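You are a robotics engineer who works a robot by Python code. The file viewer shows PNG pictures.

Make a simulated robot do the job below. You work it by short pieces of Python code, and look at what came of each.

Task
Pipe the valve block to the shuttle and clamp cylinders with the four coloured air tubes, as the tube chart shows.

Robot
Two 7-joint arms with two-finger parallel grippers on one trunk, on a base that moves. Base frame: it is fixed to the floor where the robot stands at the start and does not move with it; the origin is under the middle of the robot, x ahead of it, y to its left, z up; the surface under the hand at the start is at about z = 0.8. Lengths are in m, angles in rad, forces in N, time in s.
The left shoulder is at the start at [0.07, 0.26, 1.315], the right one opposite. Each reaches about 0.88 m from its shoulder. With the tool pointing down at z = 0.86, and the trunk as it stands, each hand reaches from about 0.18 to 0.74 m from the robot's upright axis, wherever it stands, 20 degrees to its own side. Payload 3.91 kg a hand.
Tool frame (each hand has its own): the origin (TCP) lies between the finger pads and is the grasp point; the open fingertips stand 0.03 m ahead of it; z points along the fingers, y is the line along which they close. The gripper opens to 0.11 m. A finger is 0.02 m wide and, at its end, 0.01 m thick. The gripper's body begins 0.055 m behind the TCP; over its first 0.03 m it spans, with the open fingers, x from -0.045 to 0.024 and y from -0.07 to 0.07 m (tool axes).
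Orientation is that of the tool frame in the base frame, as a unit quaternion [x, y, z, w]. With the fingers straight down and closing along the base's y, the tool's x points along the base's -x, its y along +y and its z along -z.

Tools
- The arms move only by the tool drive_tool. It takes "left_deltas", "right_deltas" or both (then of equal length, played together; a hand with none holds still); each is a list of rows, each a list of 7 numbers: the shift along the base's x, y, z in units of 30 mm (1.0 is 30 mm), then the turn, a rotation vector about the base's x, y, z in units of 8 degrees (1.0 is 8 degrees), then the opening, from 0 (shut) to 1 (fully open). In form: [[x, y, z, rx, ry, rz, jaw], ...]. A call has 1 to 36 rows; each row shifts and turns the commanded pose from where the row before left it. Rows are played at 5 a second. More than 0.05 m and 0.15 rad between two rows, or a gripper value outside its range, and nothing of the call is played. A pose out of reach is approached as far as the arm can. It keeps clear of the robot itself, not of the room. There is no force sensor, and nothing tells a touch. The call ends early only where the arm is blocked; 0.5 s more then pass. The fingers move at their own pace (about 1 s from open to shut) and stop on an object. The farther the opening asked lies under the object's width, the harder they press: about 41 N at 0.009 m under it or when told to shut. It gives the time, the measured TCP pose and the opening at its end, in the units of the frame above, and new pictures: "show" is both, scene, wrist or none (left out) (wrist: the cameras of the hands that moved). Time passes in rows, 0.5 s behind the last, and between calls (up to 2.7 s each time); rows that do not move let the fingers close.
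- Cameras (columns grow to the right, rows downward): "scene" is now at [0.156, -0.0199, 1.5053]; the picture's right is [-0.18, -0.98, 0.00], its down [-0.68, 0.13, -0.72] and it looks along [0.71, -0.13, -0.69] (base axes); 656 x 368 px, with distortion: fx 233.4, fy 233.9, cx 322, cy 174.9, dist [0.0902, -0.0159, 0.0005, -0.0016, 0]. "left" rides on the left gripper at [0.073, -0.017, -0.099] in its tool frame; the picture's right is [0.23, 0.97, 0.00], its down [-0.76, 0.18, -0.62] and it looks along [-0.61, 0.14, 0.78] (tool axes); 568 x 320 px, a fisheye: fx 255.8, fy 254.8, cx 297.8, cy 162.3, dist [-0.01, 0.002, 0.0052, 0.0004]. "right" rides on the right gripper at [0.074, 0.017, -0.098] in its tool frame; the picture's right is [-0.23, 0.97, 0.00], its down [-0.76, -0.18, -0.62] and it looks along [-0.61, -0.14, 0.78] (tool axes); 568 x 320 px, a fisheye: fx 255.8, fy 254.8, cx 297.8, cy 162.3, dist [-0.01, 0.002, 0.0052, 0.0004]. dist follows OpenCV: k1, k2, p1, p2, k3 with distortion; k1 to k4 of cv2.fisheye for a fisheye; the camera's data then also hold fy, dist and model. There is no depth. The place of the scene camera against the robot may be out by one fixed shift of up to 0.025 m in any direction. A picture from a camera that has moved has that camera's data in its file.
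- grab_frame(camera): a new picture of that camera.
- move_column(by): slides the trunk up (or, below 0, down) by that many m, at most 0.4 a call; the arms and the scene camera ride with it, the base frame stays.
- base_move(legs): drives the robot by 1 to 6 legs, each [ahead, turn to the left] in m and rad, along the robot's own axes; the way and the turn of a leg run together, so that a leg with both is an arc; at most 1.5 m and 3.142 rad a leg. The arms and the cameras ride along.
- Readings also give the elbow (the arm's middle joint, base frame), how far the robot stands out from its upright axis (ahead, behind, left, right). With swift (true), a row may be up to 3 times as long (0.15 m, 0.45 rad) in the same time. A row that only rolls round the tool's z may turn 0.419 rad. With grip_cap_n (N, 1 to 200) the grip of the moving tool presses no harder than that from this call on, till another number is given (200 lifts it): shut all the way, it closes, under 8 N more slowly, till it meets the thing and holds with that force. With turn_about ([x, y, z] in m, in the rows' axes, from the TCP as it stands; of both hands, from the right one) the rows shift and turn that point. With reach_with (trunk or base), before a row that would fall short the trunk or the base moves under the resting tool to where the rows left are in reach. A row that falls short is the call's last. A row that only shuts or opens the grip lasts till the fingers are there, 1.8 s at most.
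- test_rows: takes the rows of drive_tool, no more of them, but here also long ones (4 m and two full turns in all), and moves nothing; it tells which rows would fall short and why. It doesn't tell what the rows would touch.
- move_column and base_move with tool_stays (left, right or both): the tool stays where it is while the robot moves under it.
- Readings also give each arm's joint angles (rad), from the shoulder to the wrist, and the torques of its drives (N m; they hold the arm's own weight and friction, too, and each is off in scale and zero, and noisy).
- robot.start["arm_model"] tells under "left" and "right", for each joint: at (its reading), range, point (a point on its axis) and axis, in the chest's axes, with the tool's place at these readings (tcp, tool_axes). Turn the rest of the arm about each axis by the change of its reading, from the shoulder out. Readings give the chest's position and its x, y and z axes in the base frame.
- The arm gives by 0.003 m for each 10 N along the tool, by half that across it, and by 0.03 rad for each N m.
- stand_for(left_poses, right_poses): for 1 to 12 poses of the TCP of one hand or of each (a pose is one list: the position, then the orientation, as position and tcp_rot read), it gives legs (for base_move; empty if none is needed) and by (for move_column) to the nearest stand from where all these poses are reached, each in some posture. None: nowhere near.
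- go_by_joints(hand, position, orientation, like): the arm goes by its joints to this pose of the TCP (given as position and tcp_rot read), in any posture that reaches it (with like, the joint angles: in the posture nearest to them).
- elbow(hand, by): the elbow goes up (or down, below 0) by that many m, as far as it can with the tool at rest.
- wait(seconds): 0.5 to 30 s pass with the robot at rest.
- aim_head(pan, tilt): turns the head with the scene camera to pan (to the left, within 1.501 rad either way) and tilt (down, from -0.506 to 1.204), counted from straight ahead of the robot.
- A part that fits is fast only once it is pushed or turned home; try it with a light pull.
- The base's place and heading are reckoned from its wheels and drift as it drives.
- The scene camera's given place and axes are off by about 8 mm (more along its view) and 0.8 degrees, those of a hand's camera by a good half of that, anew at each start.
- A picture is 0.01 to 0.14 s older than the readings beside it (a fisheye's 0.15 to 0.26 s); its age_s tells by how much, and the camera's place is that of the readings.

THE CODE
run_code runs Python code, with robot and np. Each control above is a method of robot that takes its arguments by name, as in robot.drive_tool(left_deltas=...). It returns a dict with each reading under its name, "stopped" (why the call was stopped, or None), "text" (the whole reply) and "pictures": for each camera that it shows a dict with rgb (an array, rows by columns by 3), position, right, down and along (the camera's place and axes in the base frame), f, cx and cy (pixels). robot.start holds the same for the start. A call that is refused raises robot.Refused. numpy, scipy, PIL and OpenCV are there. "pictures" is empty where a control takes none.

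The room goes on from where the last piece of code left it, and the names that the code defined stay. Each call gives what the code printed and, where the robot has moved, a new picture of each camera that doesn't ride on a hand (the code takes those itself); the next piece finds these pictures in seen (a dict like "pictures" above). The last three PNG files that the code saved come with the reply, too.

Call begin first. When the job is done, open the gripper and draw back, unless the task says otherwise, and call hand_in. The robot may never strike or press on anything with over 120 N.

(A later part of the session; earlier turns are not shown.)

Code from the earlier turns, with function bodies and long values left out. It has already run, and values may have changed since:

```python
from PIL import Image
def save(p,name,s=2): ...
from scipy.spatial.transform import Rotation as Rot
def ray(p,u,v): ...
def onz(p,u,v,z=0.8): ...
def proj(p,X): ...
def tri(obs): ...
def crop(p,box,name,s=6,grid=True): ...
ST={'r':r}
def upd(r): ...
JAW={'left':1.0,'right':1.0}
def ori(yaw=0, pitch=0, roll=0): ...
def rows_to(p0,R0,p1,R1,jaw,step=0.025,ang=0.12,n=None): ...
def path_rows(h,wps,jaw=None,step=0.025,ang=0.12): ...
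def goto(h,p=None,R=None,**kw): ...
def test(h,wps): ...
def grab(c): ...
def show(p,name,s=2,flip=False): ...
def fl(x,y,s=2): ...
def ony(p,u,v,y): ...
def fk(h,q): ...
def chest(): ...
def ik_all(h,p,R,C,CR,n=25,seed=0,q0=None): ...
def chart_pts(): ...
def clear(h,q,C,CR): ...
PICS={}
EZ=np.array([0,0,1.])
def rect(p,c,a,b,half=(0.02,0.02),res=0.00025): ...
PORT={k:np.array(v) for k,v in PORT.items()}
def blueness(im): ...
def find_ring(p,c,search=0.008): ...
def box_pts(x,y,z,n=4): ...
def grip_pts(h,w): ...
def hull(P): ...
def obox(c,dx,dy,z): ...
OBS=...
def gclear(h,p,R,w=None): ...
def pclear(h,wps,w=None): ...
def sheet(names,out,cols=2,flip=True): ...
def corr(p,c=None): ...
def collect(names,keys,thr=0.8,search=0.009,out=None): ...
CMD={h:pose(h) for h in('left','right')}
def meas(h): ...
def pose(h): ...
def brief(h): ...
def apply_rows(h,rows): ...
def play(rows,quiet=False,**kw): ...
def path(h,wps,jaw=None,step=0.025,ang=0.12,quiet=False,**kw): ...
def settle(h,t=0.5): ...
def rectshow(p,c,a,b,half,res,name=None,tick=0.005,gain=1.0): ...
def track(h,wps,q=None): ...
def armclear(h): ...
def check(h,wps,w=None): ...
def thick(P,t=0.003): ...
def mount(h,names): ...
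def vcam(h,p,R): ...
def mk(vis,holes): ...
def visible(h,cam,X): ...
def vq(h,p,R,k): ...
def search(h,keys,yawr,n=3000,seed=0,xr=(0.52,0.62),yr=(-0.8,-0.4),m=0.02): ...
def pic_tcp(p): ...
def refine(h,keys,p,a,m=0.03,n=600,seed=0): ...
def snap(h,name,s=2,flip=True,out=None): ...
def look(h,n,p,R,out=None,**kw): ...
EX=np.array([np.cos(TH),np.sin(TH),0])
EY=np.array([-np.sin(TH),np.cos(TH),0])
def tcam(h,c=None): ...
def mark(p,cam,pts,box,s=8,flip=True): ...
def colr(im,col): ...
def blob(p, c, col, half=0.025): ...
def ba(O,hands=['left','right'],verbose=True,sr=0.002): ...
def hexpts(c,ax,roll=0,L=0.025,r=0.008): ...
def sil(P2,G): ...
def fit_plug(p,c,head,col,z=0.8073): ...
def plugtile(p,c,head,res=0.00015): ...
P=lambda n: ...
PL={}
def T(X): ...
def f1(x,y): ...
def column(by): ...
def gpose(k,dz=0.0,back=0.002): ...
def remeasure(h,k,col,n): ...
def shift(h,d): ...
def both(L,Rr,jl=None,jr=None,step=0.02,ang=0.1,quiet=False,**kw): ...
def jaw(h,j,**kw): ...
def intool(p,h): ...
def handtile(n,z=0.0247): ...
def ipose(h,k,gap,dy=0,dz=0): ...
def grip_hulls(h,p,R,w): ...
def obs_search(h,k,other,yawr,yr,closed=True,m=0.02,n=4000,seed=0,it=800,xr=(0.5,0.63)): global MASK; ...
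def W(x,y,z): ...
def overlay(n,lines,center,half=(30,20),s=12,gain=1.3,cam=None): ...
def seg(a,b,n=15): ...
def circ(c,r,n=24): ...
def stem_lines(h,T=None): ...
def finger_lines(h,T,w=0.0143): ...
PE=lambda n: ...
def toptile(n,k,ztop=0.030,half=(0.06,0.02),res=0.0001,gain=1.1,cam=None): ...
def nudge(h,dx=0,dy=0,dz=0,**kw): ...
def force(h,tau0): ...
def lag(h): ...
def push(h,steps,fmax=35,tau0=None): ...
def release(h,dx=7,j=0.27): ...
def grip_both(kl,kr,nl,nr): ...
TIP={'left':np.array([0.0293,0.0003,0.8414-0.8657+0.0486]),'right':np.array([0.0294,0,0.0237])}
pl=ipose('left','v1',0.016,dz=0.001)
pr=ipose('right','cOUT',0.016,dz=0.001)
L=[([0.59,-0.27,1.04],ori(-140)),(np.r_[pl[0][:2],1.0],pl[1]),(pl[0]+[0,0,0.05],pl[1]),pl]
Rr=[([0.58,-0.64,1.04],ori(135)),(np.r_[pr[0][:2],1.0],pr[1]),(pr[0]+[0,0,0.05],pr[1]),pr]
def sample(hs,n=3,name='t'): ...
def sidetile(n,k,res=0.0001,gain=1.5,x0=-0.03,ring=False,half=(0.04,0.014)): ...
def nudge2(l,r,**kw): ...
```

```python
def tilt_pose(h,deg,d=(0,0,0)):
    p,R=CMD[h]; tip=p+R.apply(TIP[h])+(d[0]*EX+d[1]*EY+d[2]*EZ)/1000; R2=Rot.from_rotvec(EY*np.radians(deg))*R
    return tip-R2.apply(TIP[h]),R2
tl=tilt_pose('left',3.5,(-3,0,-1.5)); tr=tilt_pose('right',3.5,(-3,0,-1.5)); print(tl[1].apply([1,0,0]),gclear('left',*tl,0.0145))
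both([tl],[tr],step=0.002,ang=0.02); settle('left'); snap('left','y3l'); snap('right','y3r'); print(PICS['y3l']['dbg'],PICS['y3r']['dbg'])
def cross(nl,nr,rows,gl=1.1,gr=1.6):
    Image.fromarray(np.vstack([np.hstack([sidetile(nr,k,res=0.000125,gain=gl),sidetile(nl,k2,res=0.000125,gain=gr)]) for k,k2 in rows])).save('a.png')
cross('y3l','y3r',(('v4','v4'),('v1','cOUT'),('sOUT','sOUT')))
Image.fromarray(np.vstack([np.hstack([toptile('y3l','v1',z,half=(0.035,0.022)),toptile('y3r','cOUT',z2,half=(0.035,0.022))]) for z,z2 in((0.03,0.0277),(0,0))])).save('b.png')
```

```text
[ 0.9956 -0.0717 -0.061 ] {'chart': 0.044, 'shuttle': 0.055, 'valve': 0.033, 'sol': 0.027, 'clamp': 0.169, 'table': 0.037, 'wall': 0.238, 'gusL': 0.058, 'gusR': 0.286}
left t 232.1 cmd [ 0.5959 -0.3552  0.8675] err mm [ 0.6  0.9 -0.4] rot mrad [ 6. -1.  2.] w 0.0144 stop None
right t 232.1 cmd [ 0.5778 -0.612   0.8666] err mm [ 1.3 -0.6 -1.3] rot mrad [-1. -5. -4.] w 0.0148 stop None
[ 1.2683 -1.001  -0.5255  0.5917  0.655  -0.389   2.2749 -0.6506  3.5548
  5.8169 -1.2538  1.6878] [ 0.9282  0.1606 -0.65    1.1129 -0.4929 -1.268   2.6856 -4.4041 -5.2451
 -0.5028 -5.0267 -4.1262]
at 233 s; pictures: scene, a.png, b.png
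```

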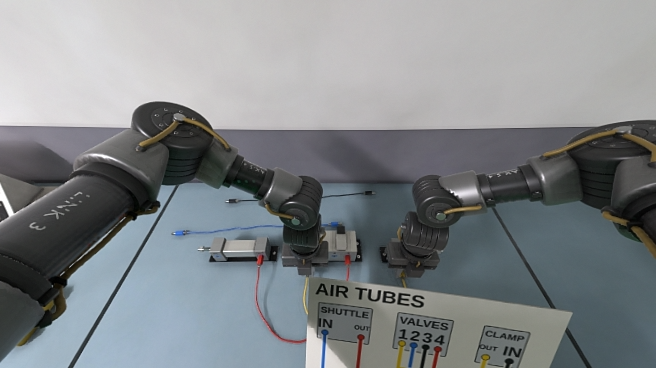

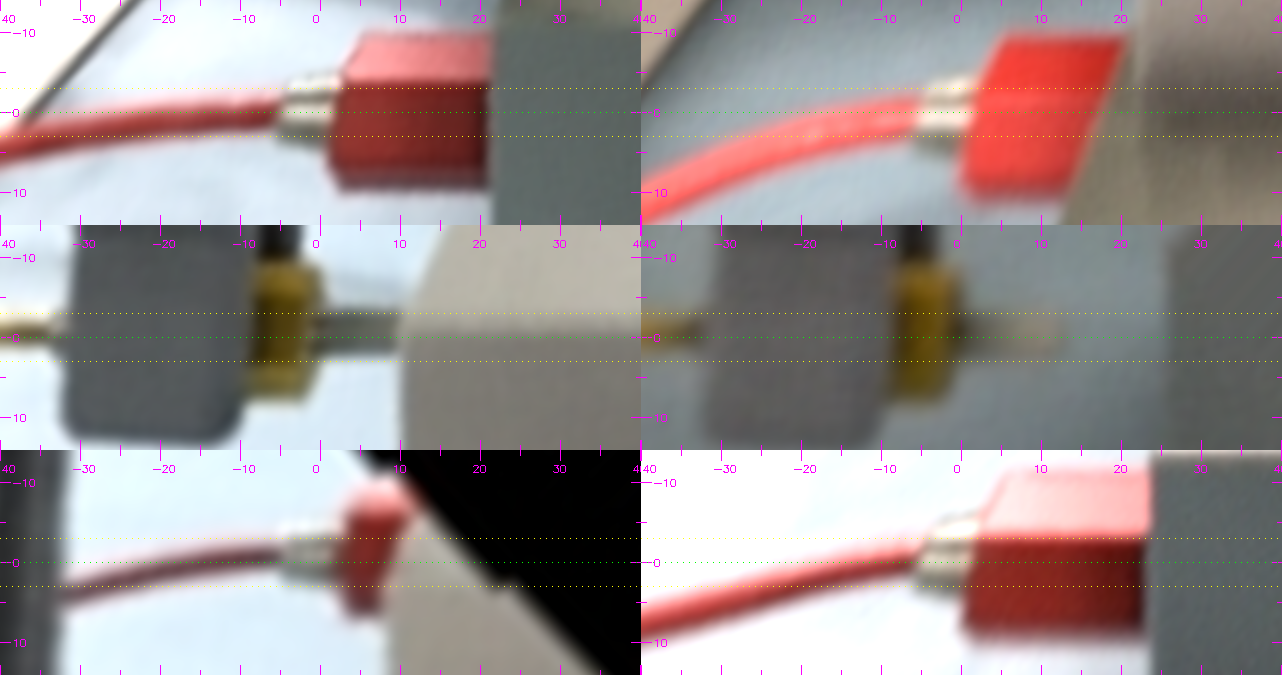

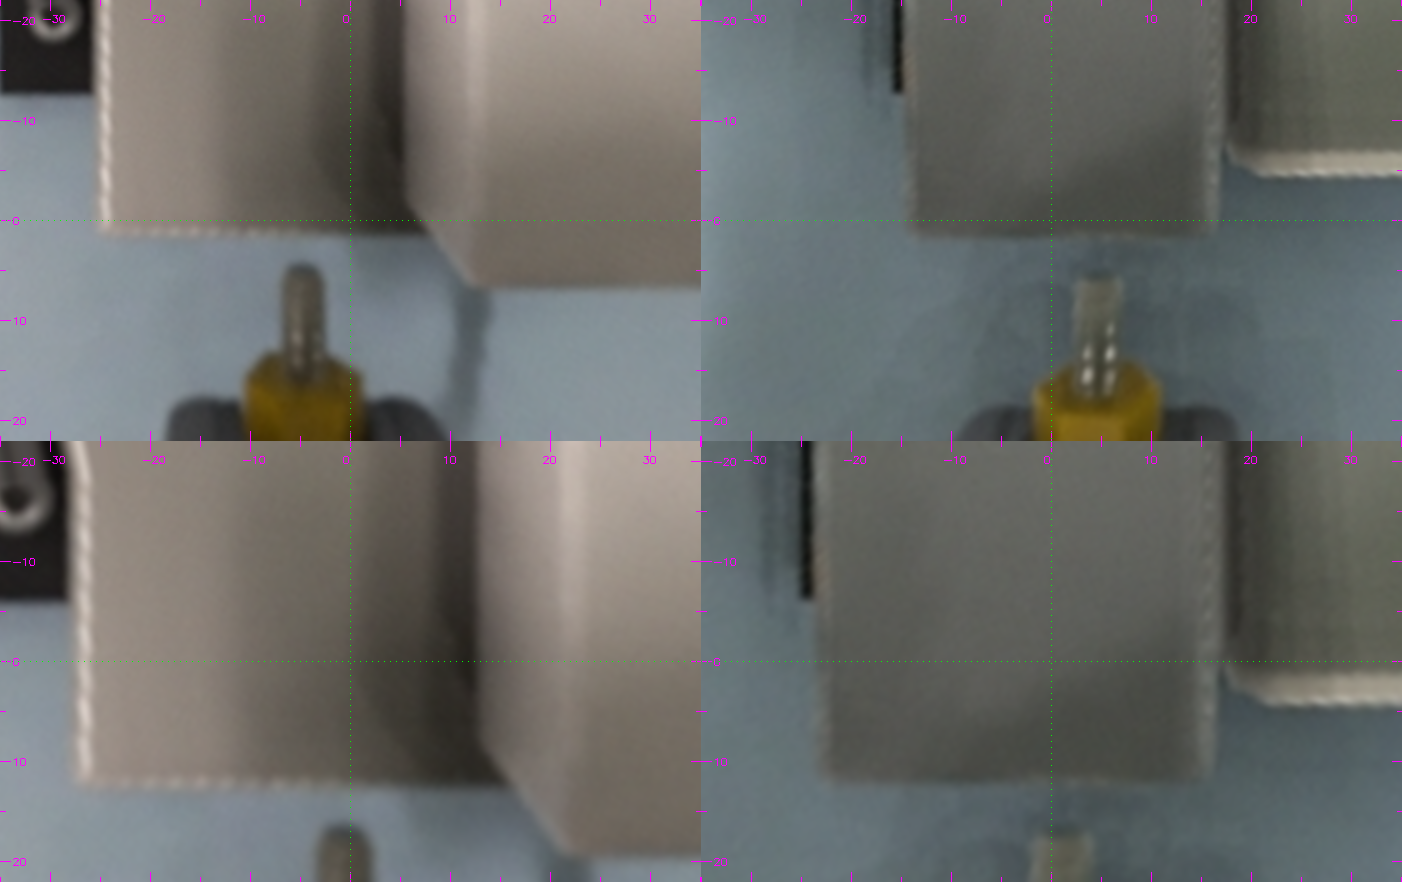

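```python
def tipx(h): return T(CMD[h][0]+CMD[h][1].apply(TIP[h]))[0]
def insert(h):
    nudge(h,dx=-5-tipx(h),step=0.004,quiet=True); tau0=np.array(ST['r'][h+'_joint torques']); ok=False
    for i in range(11):
        r=nudge(h,dx=3,step=0.002,quiet=True); F=force(h,tau0); lg=lag(h); x=tipx(h)
        print(h,'cmd',x,'true',round(x+lg[0],1),'lag',lg,'F',F,'w',r[h+'_width'])
        if r['stopped']: return False
        if x>=6.5 and x+lg[0]<2.0: print('JAM at the mouth'); nudge(h,dx=-8-x,step=0.003); return False
        if F[0]>23 or x>27: ok=x+lg[0]>12; break
    if not ok: print('not home'); return False
    xs=x+lg[0]
    for d in(xs-x,-3,-3):
        nudge(h,dx=d,step=0.003,quiet=True); print('  pull cmd',tipx(h),'true',round(tipx(h)+lag(h)[0],1),'F',force(h,tau0))
    held=tipx(h)+lag(h)[0]>xs-2.5
    nudge(h,dx=6,step=0.003,quiet=True); print('held',held); return held
okl=insert('left')
if okl: okr=insert('right')
snap('left','y4l'); snap('right','y4r'); sheet(['y4l','y4r'],'a.png')
```

```text
left cmd -2.0 true -1.0 lag [ 1.   0.4 -1.6] F [-1.   1.7  3.5] w 0.0144
left cmd 1.0 true 1.4 lag [ 0.4  0.8 -1.5] F [1.6 0.5 0.1] w 0.0144
left cmd 4.0 true 3.6 lag [-0.4  0.3 -1.7] F [ 3.8 -0.4 -0.3] w 0.0144
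left cmd 7.0 true 5.2 lag [-1.8 -0.9 -1.6] F [2.8 0.6 2.7] w 0.0144
left cmd 10.0 true 6.6 lag [-3.4 -0.4 -0.8] F [ 7.4 -0.3 -0.2] w 0.0144
left cmd 13.0 true 8.3 lag [-4.7  1.1 -1.8] F [ 9.9 -0.7 -1.1] w 0.0144
left cmd 16.0 true 12.2 lag [-3.8  1.2 -0.9] F [ 9.9 -0.1  2.2] w 0.0144
left cmd 19.0 true 13.3 lag [-5.7 -0.4 -1.8] F [14.3 -2.8 -0.1] w 0.0144
left cmd 22.0 true 13.4 lag [-8.6 -0.4 -1.8] F [19.7 -1.9 -1.1] w 0.0144
left cmd 25.0 true 13.7 lag [-11.3  -0.3  -1.8] F [25.9 -2.4 -0. ] w 0.0144
  pull cmd 13.7 true 13.4 F [4.4 0.9 3.3]
  pull cmd 10.7 true 12.6 F [-1.3 -0.3 -0.3]
  pull cmd 7.7 true 12.4 F [-7.5  0.9  2.2]
held True
right cmd -2.0 true -1.3 lag [ 0.7  0.5 -0.7] F [ 0.9  0.2 -2.1] w 0.0148
right cmd 1.0 true 0.5 lag [-0.5  0.9 -0.9] F [ 0.8  0.2 -2.5] w 0.0148
right cmd 4.0 true 2.4 lag [-1.6 -0.4 -0.9] F [ 2.9 -0.9 -3.2] w 0.0148
right cmd 7.0 true 3.6 lag [-3.4  0.4 -0.9] F [ 5.5  0.7 -3.2] w 0.0148
right cmd 10.0 true 5.8 lag [-4.2 -0.1 -1.1] F [ 7.7  1.1 -5.2] w 0.0148
right cmd 13.0 true 8.3 lag [-4.7  0.8 -1.4] F [10.5  0.2 -2.1] w 0.0148
right cmd 16.0 true 9.9 lag [-6.1 -0.8 -0.2] F [14.2  0.7 -3.1] w 0.0148
right cmd 19.0 true 13.1 lag [-5.9  0.6  0.5] F [12.  -1.  -0.1] w 0.0148
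right cmd 22.0 true 13.4 lag [-8.6  0.6  0.6] F [18.1 -1.7  0.7] w 0.0148
right cmd 25.0 true 13.6 lag [-11.4   0.6   0.5] F [24.2 -1.  -2.3] w 0.0148
  pull cmd 13.6 true 13.2 F [ 1.9 -0.5 -0.3]
  pull cmd 10.6 true 13.1 F [-2.9 -0.7  0.8]
  pull cmd 7.6 true 12.8 F [-9.6 -0.4  0.5]
held True
at 253 s; pictures: scene, a.png
```

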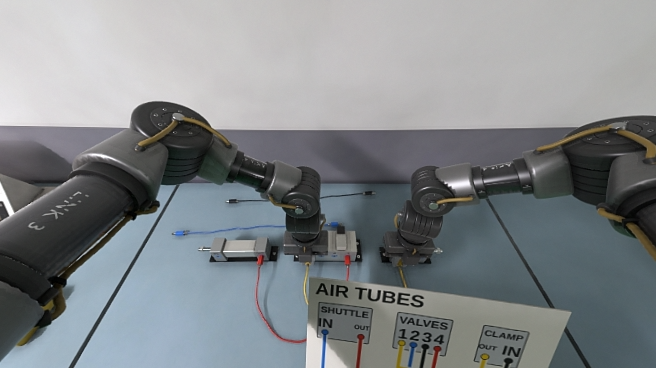

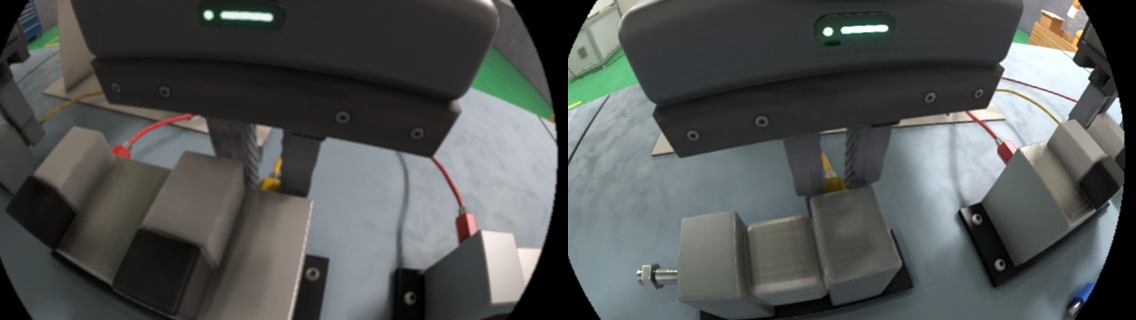

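```python
def release(h,j=0.26):
    jaw(h,j,quiet=True); p=CMD[h][0]; path(h,[(p-0.003*EX+[0,0,0.01],None),(p-0.004*EX+[0,0,0.04],None),(p+[0.0,0,0.11],None)],step=0.012)
release('left'); release('right')
L=[([0.68,-0.2,1.0],ori(-140)),([0.76,0.03,0.95],ori(-91)),gpose('blueL',0.03)]
Rw=[([0.68,-0.6,1.0],ori(130)),([0.74,-0.55,0.98],ori(88)),(None,None)]
if check('left',L,0.04)&check('right',Rw,0.04):
    both(L,Rw,jl=0.33,jr=0.33); settle('left')
    a=remeasure('left','blueL','blue','l35'); snap('right','r35')
    sheet(['l35','r35'],'a.png'); Image.fromarray(a[2]).save('b.png')
print(check('right',[([0.76,-0.3,0.95],ori(86)),([0.76,-0.3,0.832],ori(86))],0.04))
```

```text
left t 256.6 cmd [ 0.6265 -0.3574  0.9775] err mm [ 0.9 -0.7 -0.9] rot mrad [ 4.  5. -0.] w 0.0287 stop None
right t 259.6 cmd [ 0.6078 -0.6142  0.9766] err mm [ 0.3  0.3 -0.4] rot mrad [ 4. -3. -2.] w 0.0284 stop None
left {'table': 0.032} (np.float64(0.09), np.float64(0.0), array([ 1.42,  0.78, -2.14,  1.27, -0.89,  0.08,  0.62]))
every row is in reach
right {} (np.float64(0.11), np.float64(0.0), array([ 1.56,  0.28, -1.89,  1.46, -1.25,  0.02,  1.15]))
every row is in reach
left t 265.5 cmd [0.7619 0.0484 0.862 ] err mm [ 1.5  1.9 -1.9] rot mrad [-3.  6.  2.] w 0.0362 stop None
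right t 265.5 cmd [ 0.74 -0.55  0.98] err mm [ 0.7 -0.1 -0.8] rot mrad [0. 3. 1.] w 0.0364 stop None
blueL shift [-0.1  1.7  0. ] head 89.3 89.3 dbg [ 2.2 -0.8 -0.5  1.2  2.  -1.9 -5.6  4.9  1.1 -2.8  5.7  1.6]
right {'shuttle': 0.021, 'valve': 0.019, 'sol': 0.023, 'table': 0.002} (np.float64(0.058), np.float64(0.1324), array([ 1.13, -0.4 , -2.57,  0.14, -0.92,  0.68,  1.22]))
right hand would fall short: row 6, 7, 8, 9 (row 6: joint 2 at its end (1 is at the shoulder); short by 0.018 m and 0.0 rad; no clear posture reaches the last pose from here; it does with the base 0.1 m ahead and 0.0 to the left; it does with the tool turned by [-0.035, -0.524, 0.0] rad about the base axes; with reach_with the robot looks for a place from which the rows are in reach)
False
at 266 s; pictures: scene, a.png, b.png
```

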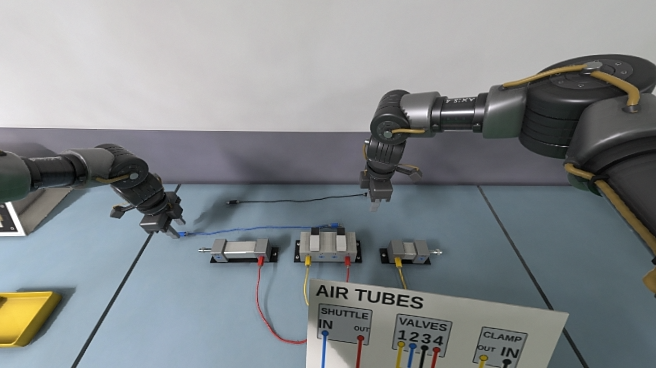

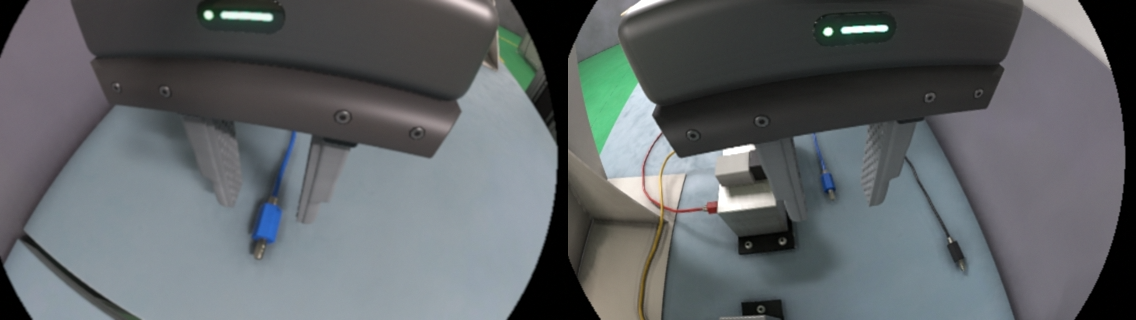

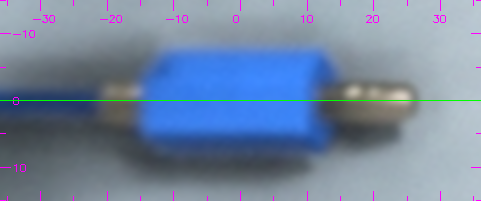

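```python
cam=tcam('right')
for nm,xy in(('rail L low',(222,315)),('rail R low',(838,217)),('rail L up',(168,230)),('rail R up',(872,137)),('body L',(103,70)),('body R',(908,15)),('body L low',(170,207)),('body R low',(868,127))):
    o,d=ray(cam,*fl(*xy)); print(nm,[np.round(o+d*(z-o[2])/d[2],3) for z in(-0.055,-0.065,-0.075)])
# side view of the right gripper from the left camera / scene
print('coil back',[ (T(a[0]),a[1]) for a in (tri([(P('r13'),*fl(388,549)),(P('r27'),*fl(1059,283))]),tri([(P('r13'),*fl(376,372)),(P('r27'),*fl(893,241))]))])
c,hd=fit_plug(P('r35'),*PL['blueR'],'blue'); print(c,hd,T(c))
show(PICS['y4l'],'a.png',2,True); show(PICS['r20'],'b.png',2,True)
```

```text
rail L low [array([ 0.023,  0.055, -0.055]), array([ 0.032,  0.048, -0.065]), array([ 0.042,  0.041, -0.075])]
rail R low [array([ 0.022, -0.054, -0.055]), array([ 0.032, -0.041, -0.065]), array([ 0.042, -0.028, -0.075])]
rail L up [array([-0.004,  0.074, -0.055]), array([ 0.011,  0.064, -0.065]), array([ 0.025,  0.053, -0.075])]
rail R up [array([-0.005, -0.09 , -0.055]), array([ 0.01 , -0.07 , -0.065]), array([ 0.025, -0.05 , -0.075])]
body L [array([-0.163,  0.181, -0.055]), array([-0.119,  0.15 , -0.065]), array([-0.075,  0.12 , -0.075])]
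body R [array([-0.152, -0.274, -0.055]), array([-0.11 , -0.22 , -0.065]), array([-0.068, -0.166, -0.075])]
body L low [array([-0.013,  0.077, -0.055]), array([ 0.004,  0.066, -0.065]), array([ 0.02 ,  0.055, -0.075])]
body R low [array([-0.01 , -0.093, -0.055]), array([ 0.006, -0.073, -0.065]), array([ 0.022, -0.052, -0.075])]
coil back [(array([ 64.9, -82.3,  55.1]), [0.0002, 0.0002]), (array([64.4, -5.8, 54.3]), [0.0021, 0.0021])]
[ 0.7561 -0.4451  0.8073] -91.23347583489904 [121.4 -77.6 -34.1]
at 266 s; pictures: a.png, b.png
```

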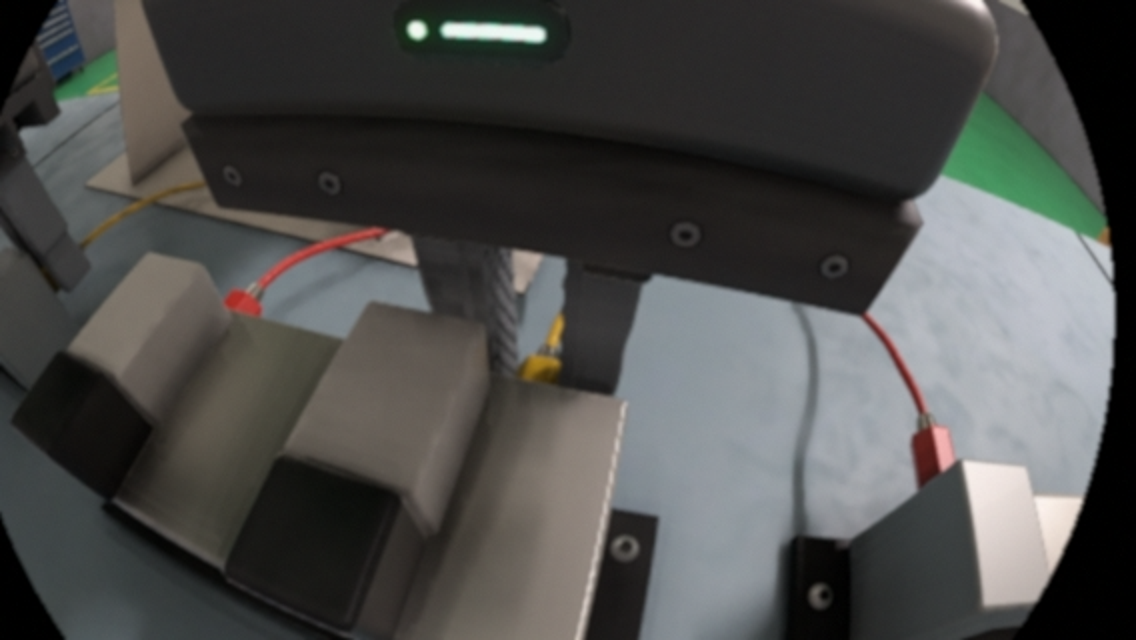

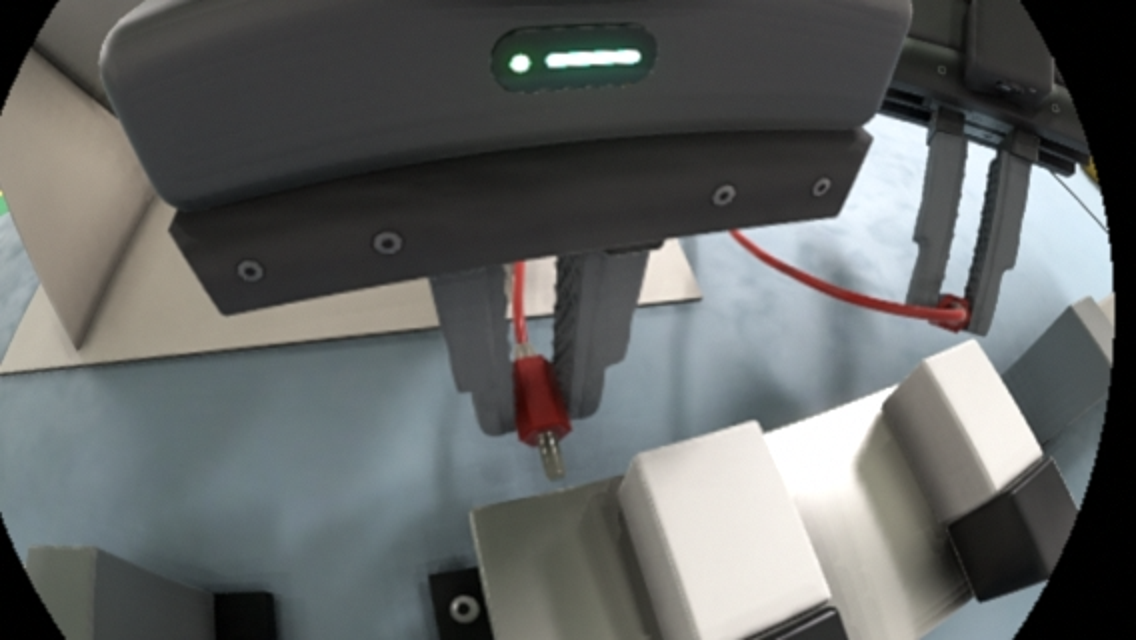

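```python
def grip_pts(h,w):
    s=-1 if h=='left' else 1; b=max(0.056,w/2+0.016)
    P=[box_pts((-.01,.01),(w/2,w/2+.012),(-.055,.03)),box_pts((-.01,.01),(-w/2-.012,-w/2),(-.055,.03)),box_pts((-.045,.024),(-b,b),(-.085,-.055),5),box_pts((-.05,.045),(-.058,.058),(-.13,-.085)),box_pts((.055,.105),(s*.017-.025,s*.017+.025),(-.135,-.085))]
    P.append(np.array([[.055*np.cos(a),.055*np.sin(a),z] for a in np.linspace(0,6.28,16) for z in np.linspace(-.3,-.13,8)]))
    return np.vstack(P)
OBS['sol']=obox(PORT['v1'],(0,.066),(-.108,-.005),(.7,.897))
PL['blueL']=a[:2]; PL['blueR']=(c,hd)
def gp(k,dz=0,off=0): 
    p,R=gpose(k,dz); return p+off*EX,R
Rw=[gp('blueR',0.1,0.009),gp('blueR',0.03,0.009)]
if check('right',Rw+[gp('blueR',0.001,0.009)],0.044):
    path('right',Rw,jaw=0.4,step=0.015); settle('right'); b=remeasure('right','blueR','blue','r36'); show(PICS['r36'],'a.png',2,True); Image.fromarray(b[2]).save('b.png')
```

```text
right {'valve': 0.017, 'sol': 0.006, 'table': 0.003} (np.float64(0.122), np.float64(0.0), array([ 1.3 , -0.15, -2.13,  0.78, -1.01,  0.15,  0.99]))
every row is in reach
right t 269.1 cmd [ 0.7651 -0.4437  0.862 ] err mm [-1.   2.2 -1. ] rot mrad [-1. -1. -7.] w 0.0445 stop None
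blueR shift [ 0.1 -0.8  0. ] head -91.2 -89.8 dbg [-1.4  2.7  0.5 -1.   2.  -0.9 -2.  -1.1 -6.4 -1.4 -1.4 -6.8]
at 270 s; pictures: scene, a.png, b.png
```

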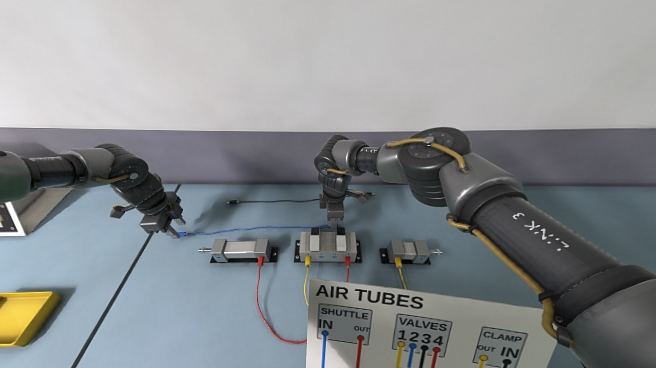

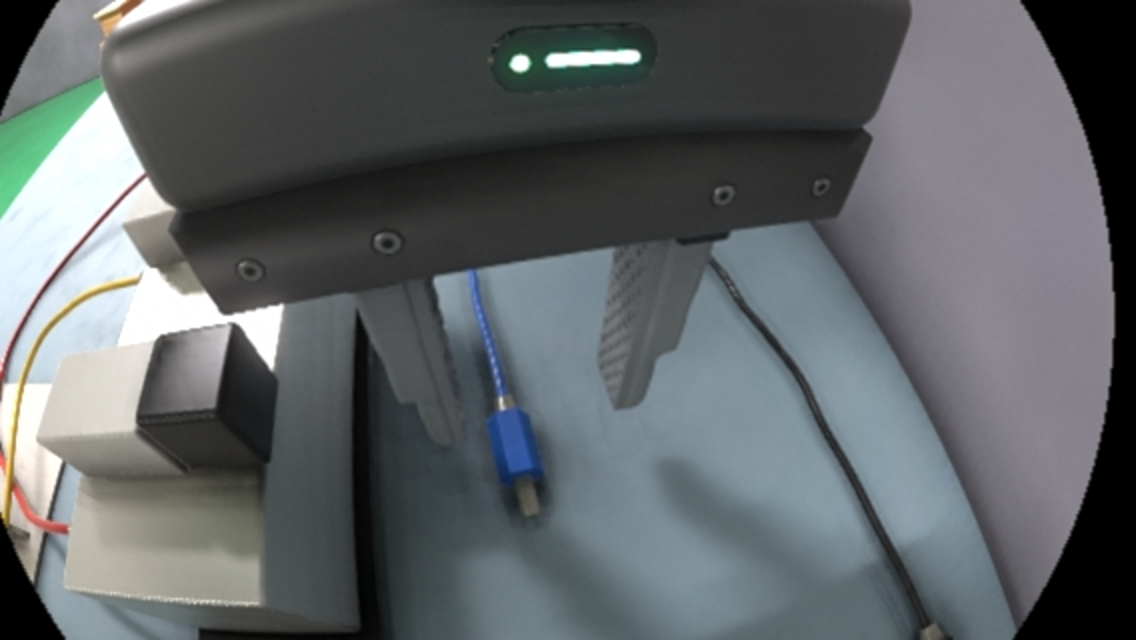

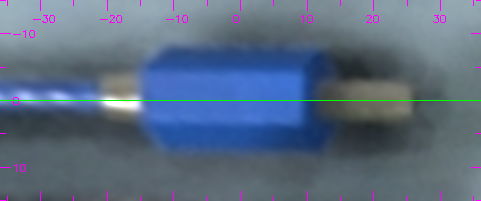

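```python
PL['blueR']=b[:2]
pr,Rq=gp('blueR',0.0005,0.0105); pr=pr+[0,-0.0015,0]; pl_,Lq=gp('blueL',0.001,-0.001)
both([(pl_,Lq)],[(pr,Rq)],step=0.006); settle('left')
snap('left','l37a'); snap('right','r37a'); print(PICS['l37a']['dbg'][:6],PICS['r37a']['dbg'][:6])
play({'right':[[0,0,0,0,0,0,j] for j in(0.35,0.3,0.26,0.22,0.18,0.1,0)]}); jaw('right',0); jaw('left',0); settle('left')
snap('left','l37b'); snap('right','r37b'); print(PICS['l37b']['dbg'][:6],PICS['r37b']['dbg'][:6])
Image.fromarray(np.vstack([np.hstack([handtile(n) for n in r]) for r in(('l37a','r37a'),('l37b','r37b'))])).save('b.png'); sheet(['l37b','r37b'],'a.png')
```

```text
left t 271.1 cmd [0.7609 0.0502 0.833 ] err mm [ 1.6  1.4 -1.1] rot mrad [-3.  6.  1.] w 0.0362 stop None
right t 271.1 cmd [ 0.7666 -0.4462  0.8325] err mm [-0.3  0.6 -0.5] rot mrad [-1.  1. -4.] w 0.0445 stop None
[ 1.4348  1.5474 -1.376   1.7478  1.6764 -1.6   ] [ 0.176   1.3755  0.0959 -0.2189  0.6586 -0.4   ]
right t 273.8 cmd [ 0.7666 -0.4462  0.8325] err mm [-0.1  0.5 -0.2] rot mrad [-3.  3. -4.] w 0.0143 stop None
right t 274.1 cmd [ 0.7666 -0.4462  0.8325] err mm [-0.   0.4 -0.3] rot mrad [-3.  3. -4.] w 0.0143 stop None
left t 274.9 cmd [0.7609 0.0502 0.833 ] err mm [ 3.   1.8 -1.9] rot mrad [-3.  6.  1.] w 0.0143 stop None
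[ 1.6113  1.5222 -1.5609  3.0478  1.7764 -1.9   ] [ 0.2771  1.1411  0.2777 -0.0189  0.3586 -0.2   ]
at 275 s; pictures: scene, b.png, a.png
```

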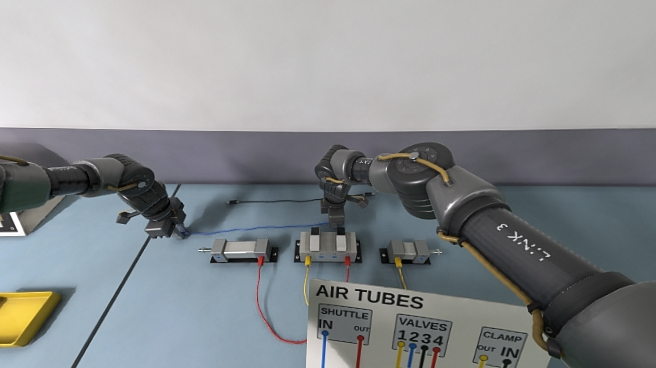

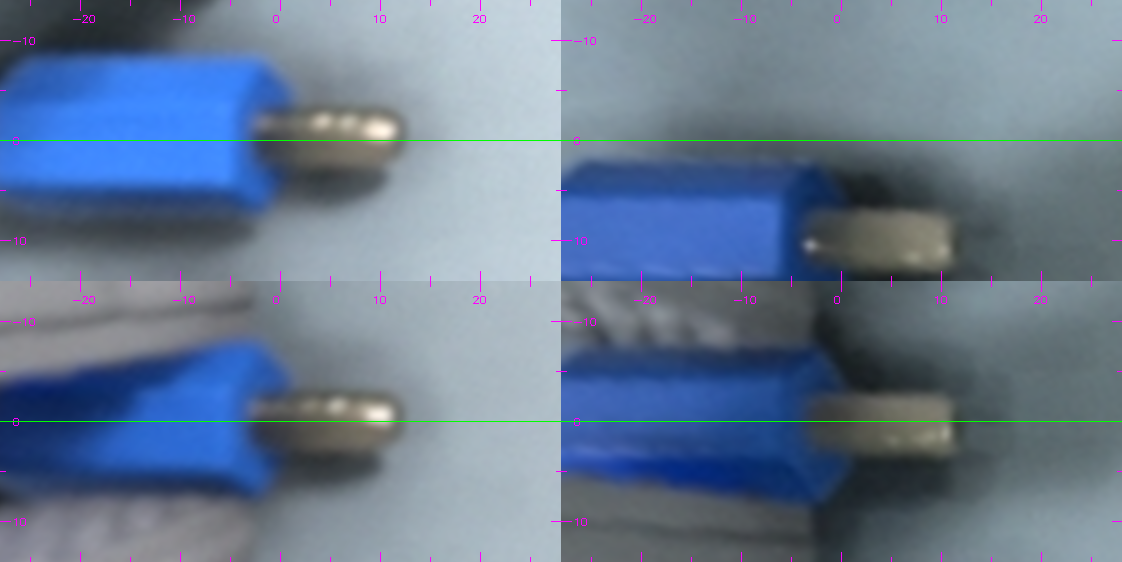

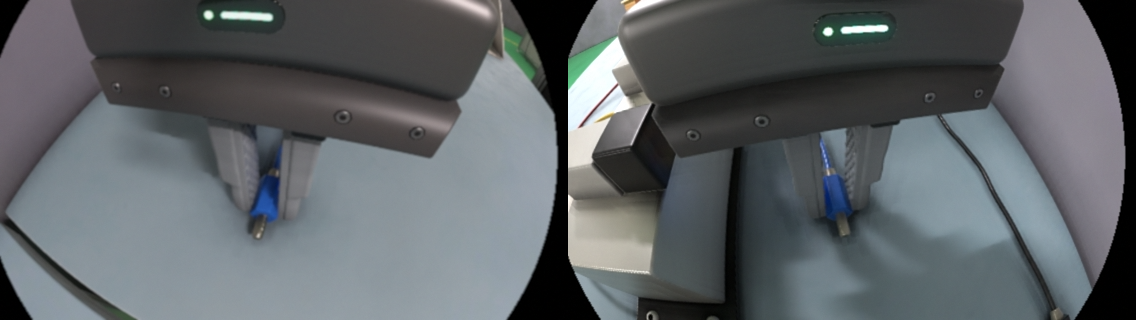

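```python
TIP={'left':np.array([0.0272,0,0.0250]),'right':np.array([0.0267,0.0002,0.0260])}
L=[([0.761,0.04,0.87],None),([0.755,0.0,1.045],ori(-94)),([0.67,0.0,1.045],ori(-98)),([0.60,-0.0,1.045],ori(-105))]
Rr=[([0.768,-0.446,0.87],None),([0.75,-0.455,1.045],ori(88)),([0.66,-0.45,1.045],ori(92)),([0.60,-0.44,1.045],ori(98))]
if check('left',L)&check('right',Rr):
    both(L,Rr,step=0.015); settle('left'); print(armclear('left'),armclear('right'))
    snap('left','l38'); snap('right','r38'); sheet(['l38','r38'],'a.png')
    Image.fromarray(np.hstack([handtile('l38'),handtile('r38')])).save('b.png')
```

```text
left {'shuttle': 0.044, 'table': 0.003} (np.float64(0.33), np.float64(0.0), array([ 1.86,  1.11, -2.07,  2.29, -1.31, -0.06,  0.96]))
every row is in reach
right {'valve': 0.016, 'sol': 0.007, 'table': 0.002} (np.float64(0.07), np.float64(0.0), array([ 1.66,  0.11, -1.77,  2.01, -1.36,  0.  ,  1.67]))
every row is in reach
left t 281.3 cmd [ 0.6   -0.     1.045] err mm [ 3.4 -0.2 -1.4] rot mrad [4. 8. 4.] w 0.0143 stop None
right t 281.3 cmd [ 0.6   -0.44   1.045] err mm [-1.3 -0.7 -0.6] rot mrad [-5. -3. -2.] w 0.0143 stop None
0.331 0.069
at 282 s; pictures: scene, a.png, b.png
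```

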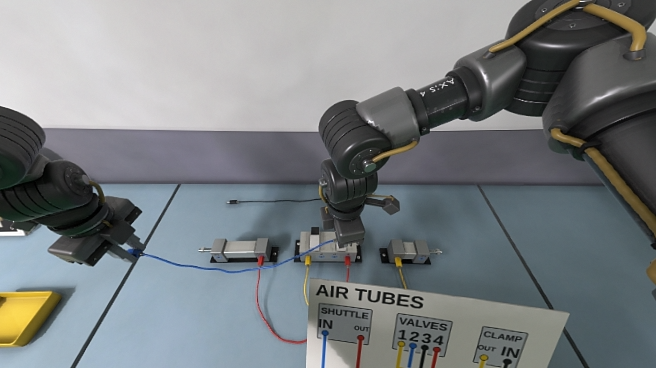

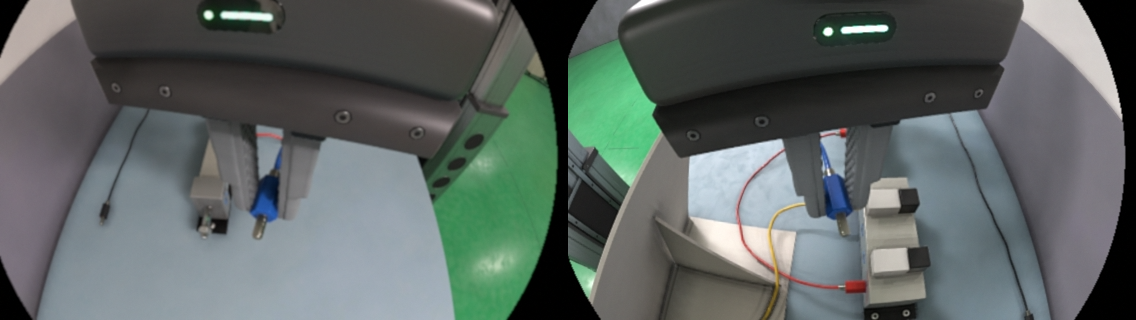

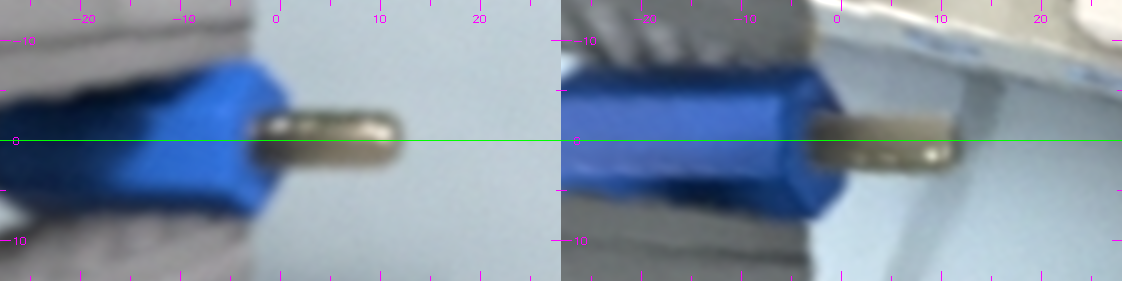

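```python
pl=ipose('left','sIN',0.02,dz=0.001); pr=ipose('right','v2',0.02,dz=0.001); print(pl[0],pr[0])
L=[([0.605,-0.05,1.04],ori(-140)),(np.r_[pl[0][:2],1.0],pl[1]),(pl[0]+[0,0,0.04],pl[1]),pl]
Rr=[([0.60,-0.41,1.04],ori(135)),(np.r_[pr[0][:2],1.0],pr[1]),(pr[0]+[0,0,0.04],pr[1]),pr]
if check('left',L,0.0145)&check('right',Rr,0.0145):
    both(L[:3],Rr[:3],step=0.012); settle('left'); print(armclear('left'),armclear('right'))
    snap('left','l39'); snap('right','r39'); sheet(['l39','r39'],'a.png'); print(PICS['l39']['dbg'][:6],PICS['r39']['dbg'][:6])
```

```text
[ 0.612  -0.0977  0.8674] [ 0.5911 -0.3929  0.8684]
left {'shuttle': 0.037, 'table': 0.037} (np.float64(0.229), np.float64(0.0), array([ 1.38,  0.73, -2.11,  1.98, -0.99, -0.38, -0.4 ]))
every row is in reach
right {'chart': 0.031, 'valve': 0.037, 'sol': 0.026, 'table': 0.038, 'gusL': 0.037} (np.float64(0.036), np.float64(0.0), array([ 1.47, -0.14, -2.22,  1.66, -0.94, -0.15,  0.21]))
every row is in reach
left t 286.9 cmd [ 0.612  -0.0977  0.9074] err mm [ 3.5  2.6 -0.9] rot mrad [-2. -4.  4.] w 0.0143 stop None
right t 286.9 cmd [ 0.5911 -0.3929  0.9084] err mm [ 0.2 -1.7 -0.8] rot mrad [ 6. -0. -0.] w 0.0143 stop None
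0.235 0.043
[ 2.8815  0.3327 -0.0075  3.5336  2.7553 -0.898 ] [ 0.3506 -0.171   0.0565  0.3977 -1.4186 -0.645 ]
at 287 s; pictures: scene, a.png
```

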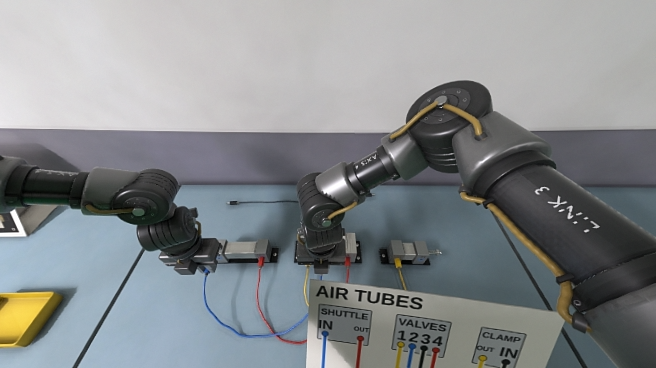

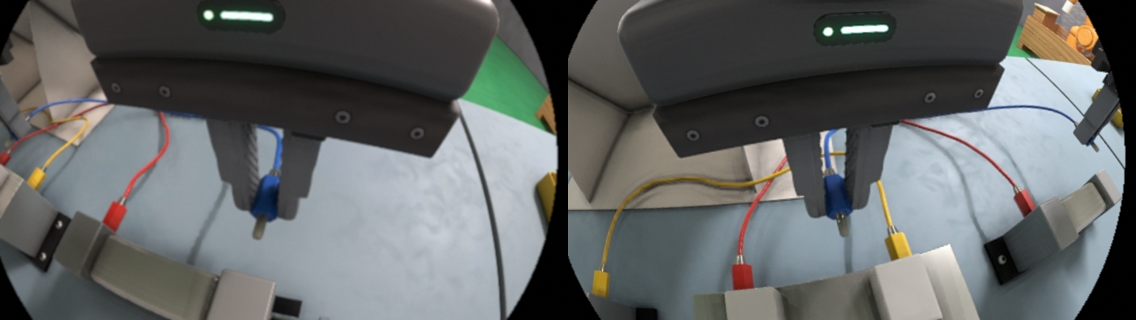

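```python
shift('left',[0.002,0.001,0])
both([pl],[pr],step=0.008); nudge2((2,0,0),(2,0,0)); settle('left'); snap('left','b1l'); snap('right','b1r'); print(PICS['b1l']['dbg'],PICS['b1r']['dbg'])
cross('b1l','b1r',(('v1','v1'),('sIN','v2'),('sOUT','sOUT')))
def tops(nl,kl,nr,kr,half=(0.045,0.026),res=0.000125):
    zt=lambda k:0.03 if k[0]=='v' else 0.0277
    Image.fromarray(np.vstack([np.hstack([toptile(nl,kl,zt(kl)*z,half=half,res=res),toptile(nr,kr,zt(kr)*z,half=half,res=res)]) for z in(1,0)])).save('b.png')
tops('b1l','sIN','b1r','v2',half=(0.066,0.028),res=0.00018); sheet(['b1l','b1r'],'c.png')
```

```text
left t 289.1 cmd [ 0.612  -0.0977  0.8674] err mm [-0.1  0.8 -1. ] rot mrad [-4. -2.  4.] w 0.0143 stop None
right t 289.1 cmd [ 0.5911 -0.3929  0.8684] err mm [ 1.3 -1.5 -1.3] rot mrad [ 6. -0. -0.] w 0.0143 stop None
left t 289.8 cmd [ 0.614  -0.0978  0.8674] err mm [ 0.4  0.6 -1.9] rot mrad [-4. -4.  4.] w 0.0143 stop None
right t 289.8 cmd [ 0.5931 -0.393   0.8684] err mm [ 0.6 -0.6 -0.5] rot mrad [ 6. -0. -0.] w 0.0143 stop None
[ 1.0229 -0.1512  0.5301  0.4388  0.499  -1.798  -1.4636  0.1446  2.6225
 -4.1429 -3.8552  3.8674] [ 0.4527  1.5468  0.4762  0.6028 -0.7749 -0.445   4.8264 -1.2191 -5.1885
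  5.9982 -0.2158 -0.1316]
at 290 s; pictures: scene, a.png, b.png, c.png
```

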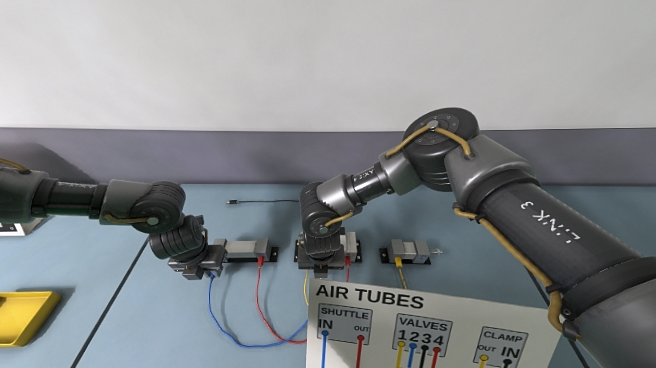

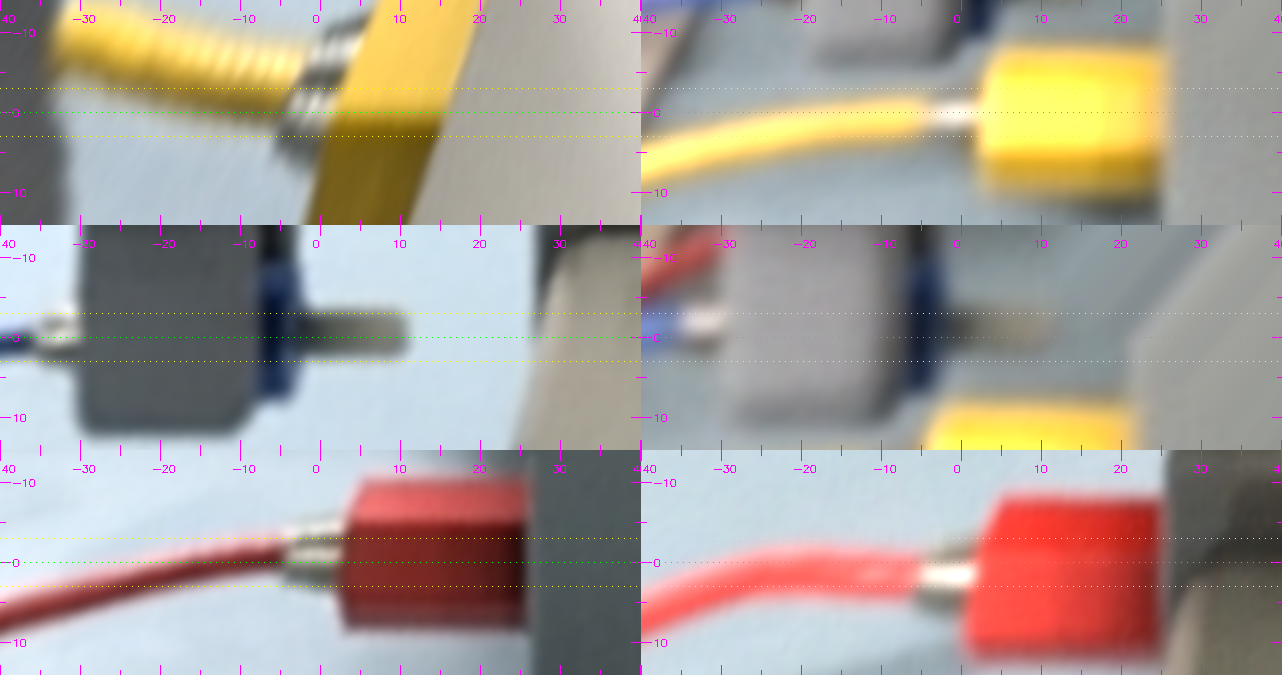

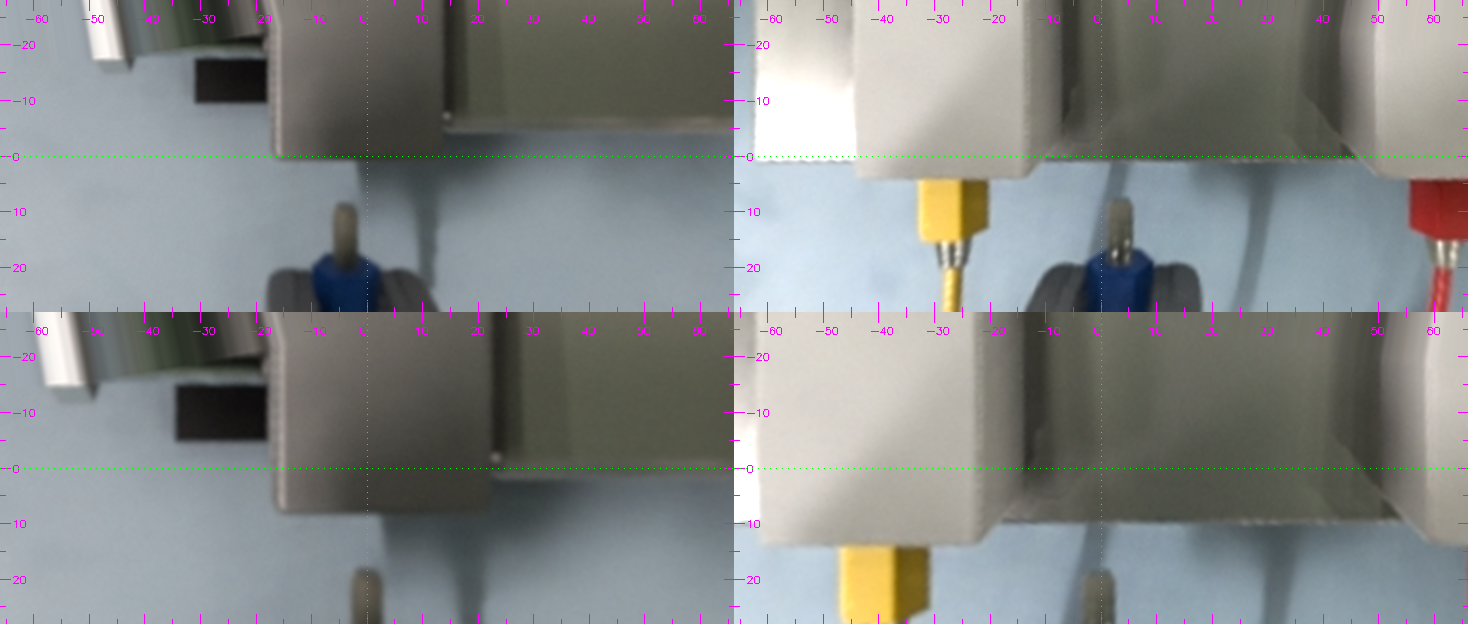

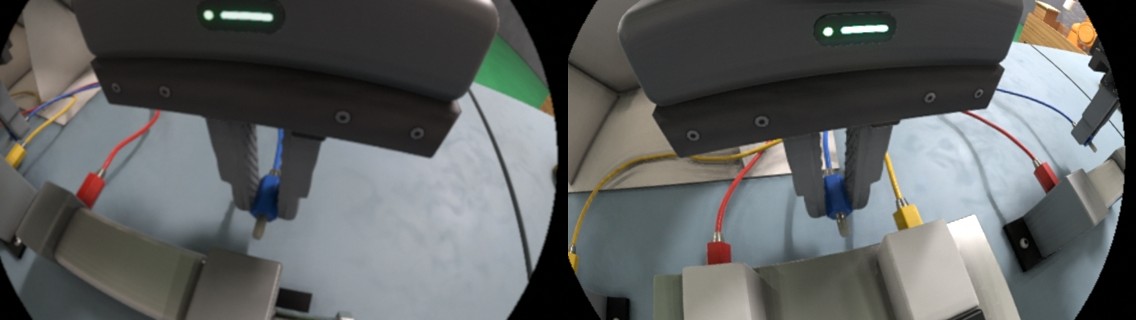

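```python
nudge2((3,1.8,-0.2),(3,0,-1.8)); settle('left'); snap('left','b2l'); snap('right','b2r'); print(PICS['b2l']['dbg'][:6],PICS['b2r']['dbg'][:6])
cross('b2l','b2r',(('sIN','v2'),('sOUT','v1')))
tops('b2l','sIN','b2r','v2')
```

```text
left t 290.8 cmd [ 0.6171 -0.0962  0.8672] err mm [ 0.8  1.1 -1.8] rot mrad [-4. -4.  4.] w 0.0143 stop None
right t 290.8 cmd [ 0.5961 -0.3932  0.8666] err mm [-0.7 -0.4 -0.7] rot mrad [ 6. -0. -0.] w 0.0143 stop None
[-0.5495 -0.8281 -0.4811  0.7172  1.0192 -1.698 ] [ 0.3173 -0.1843  0.0475 -0.8894 -0.5594 -0.745 ]
at 291 s; pictures: scene, a.png, b.png
```

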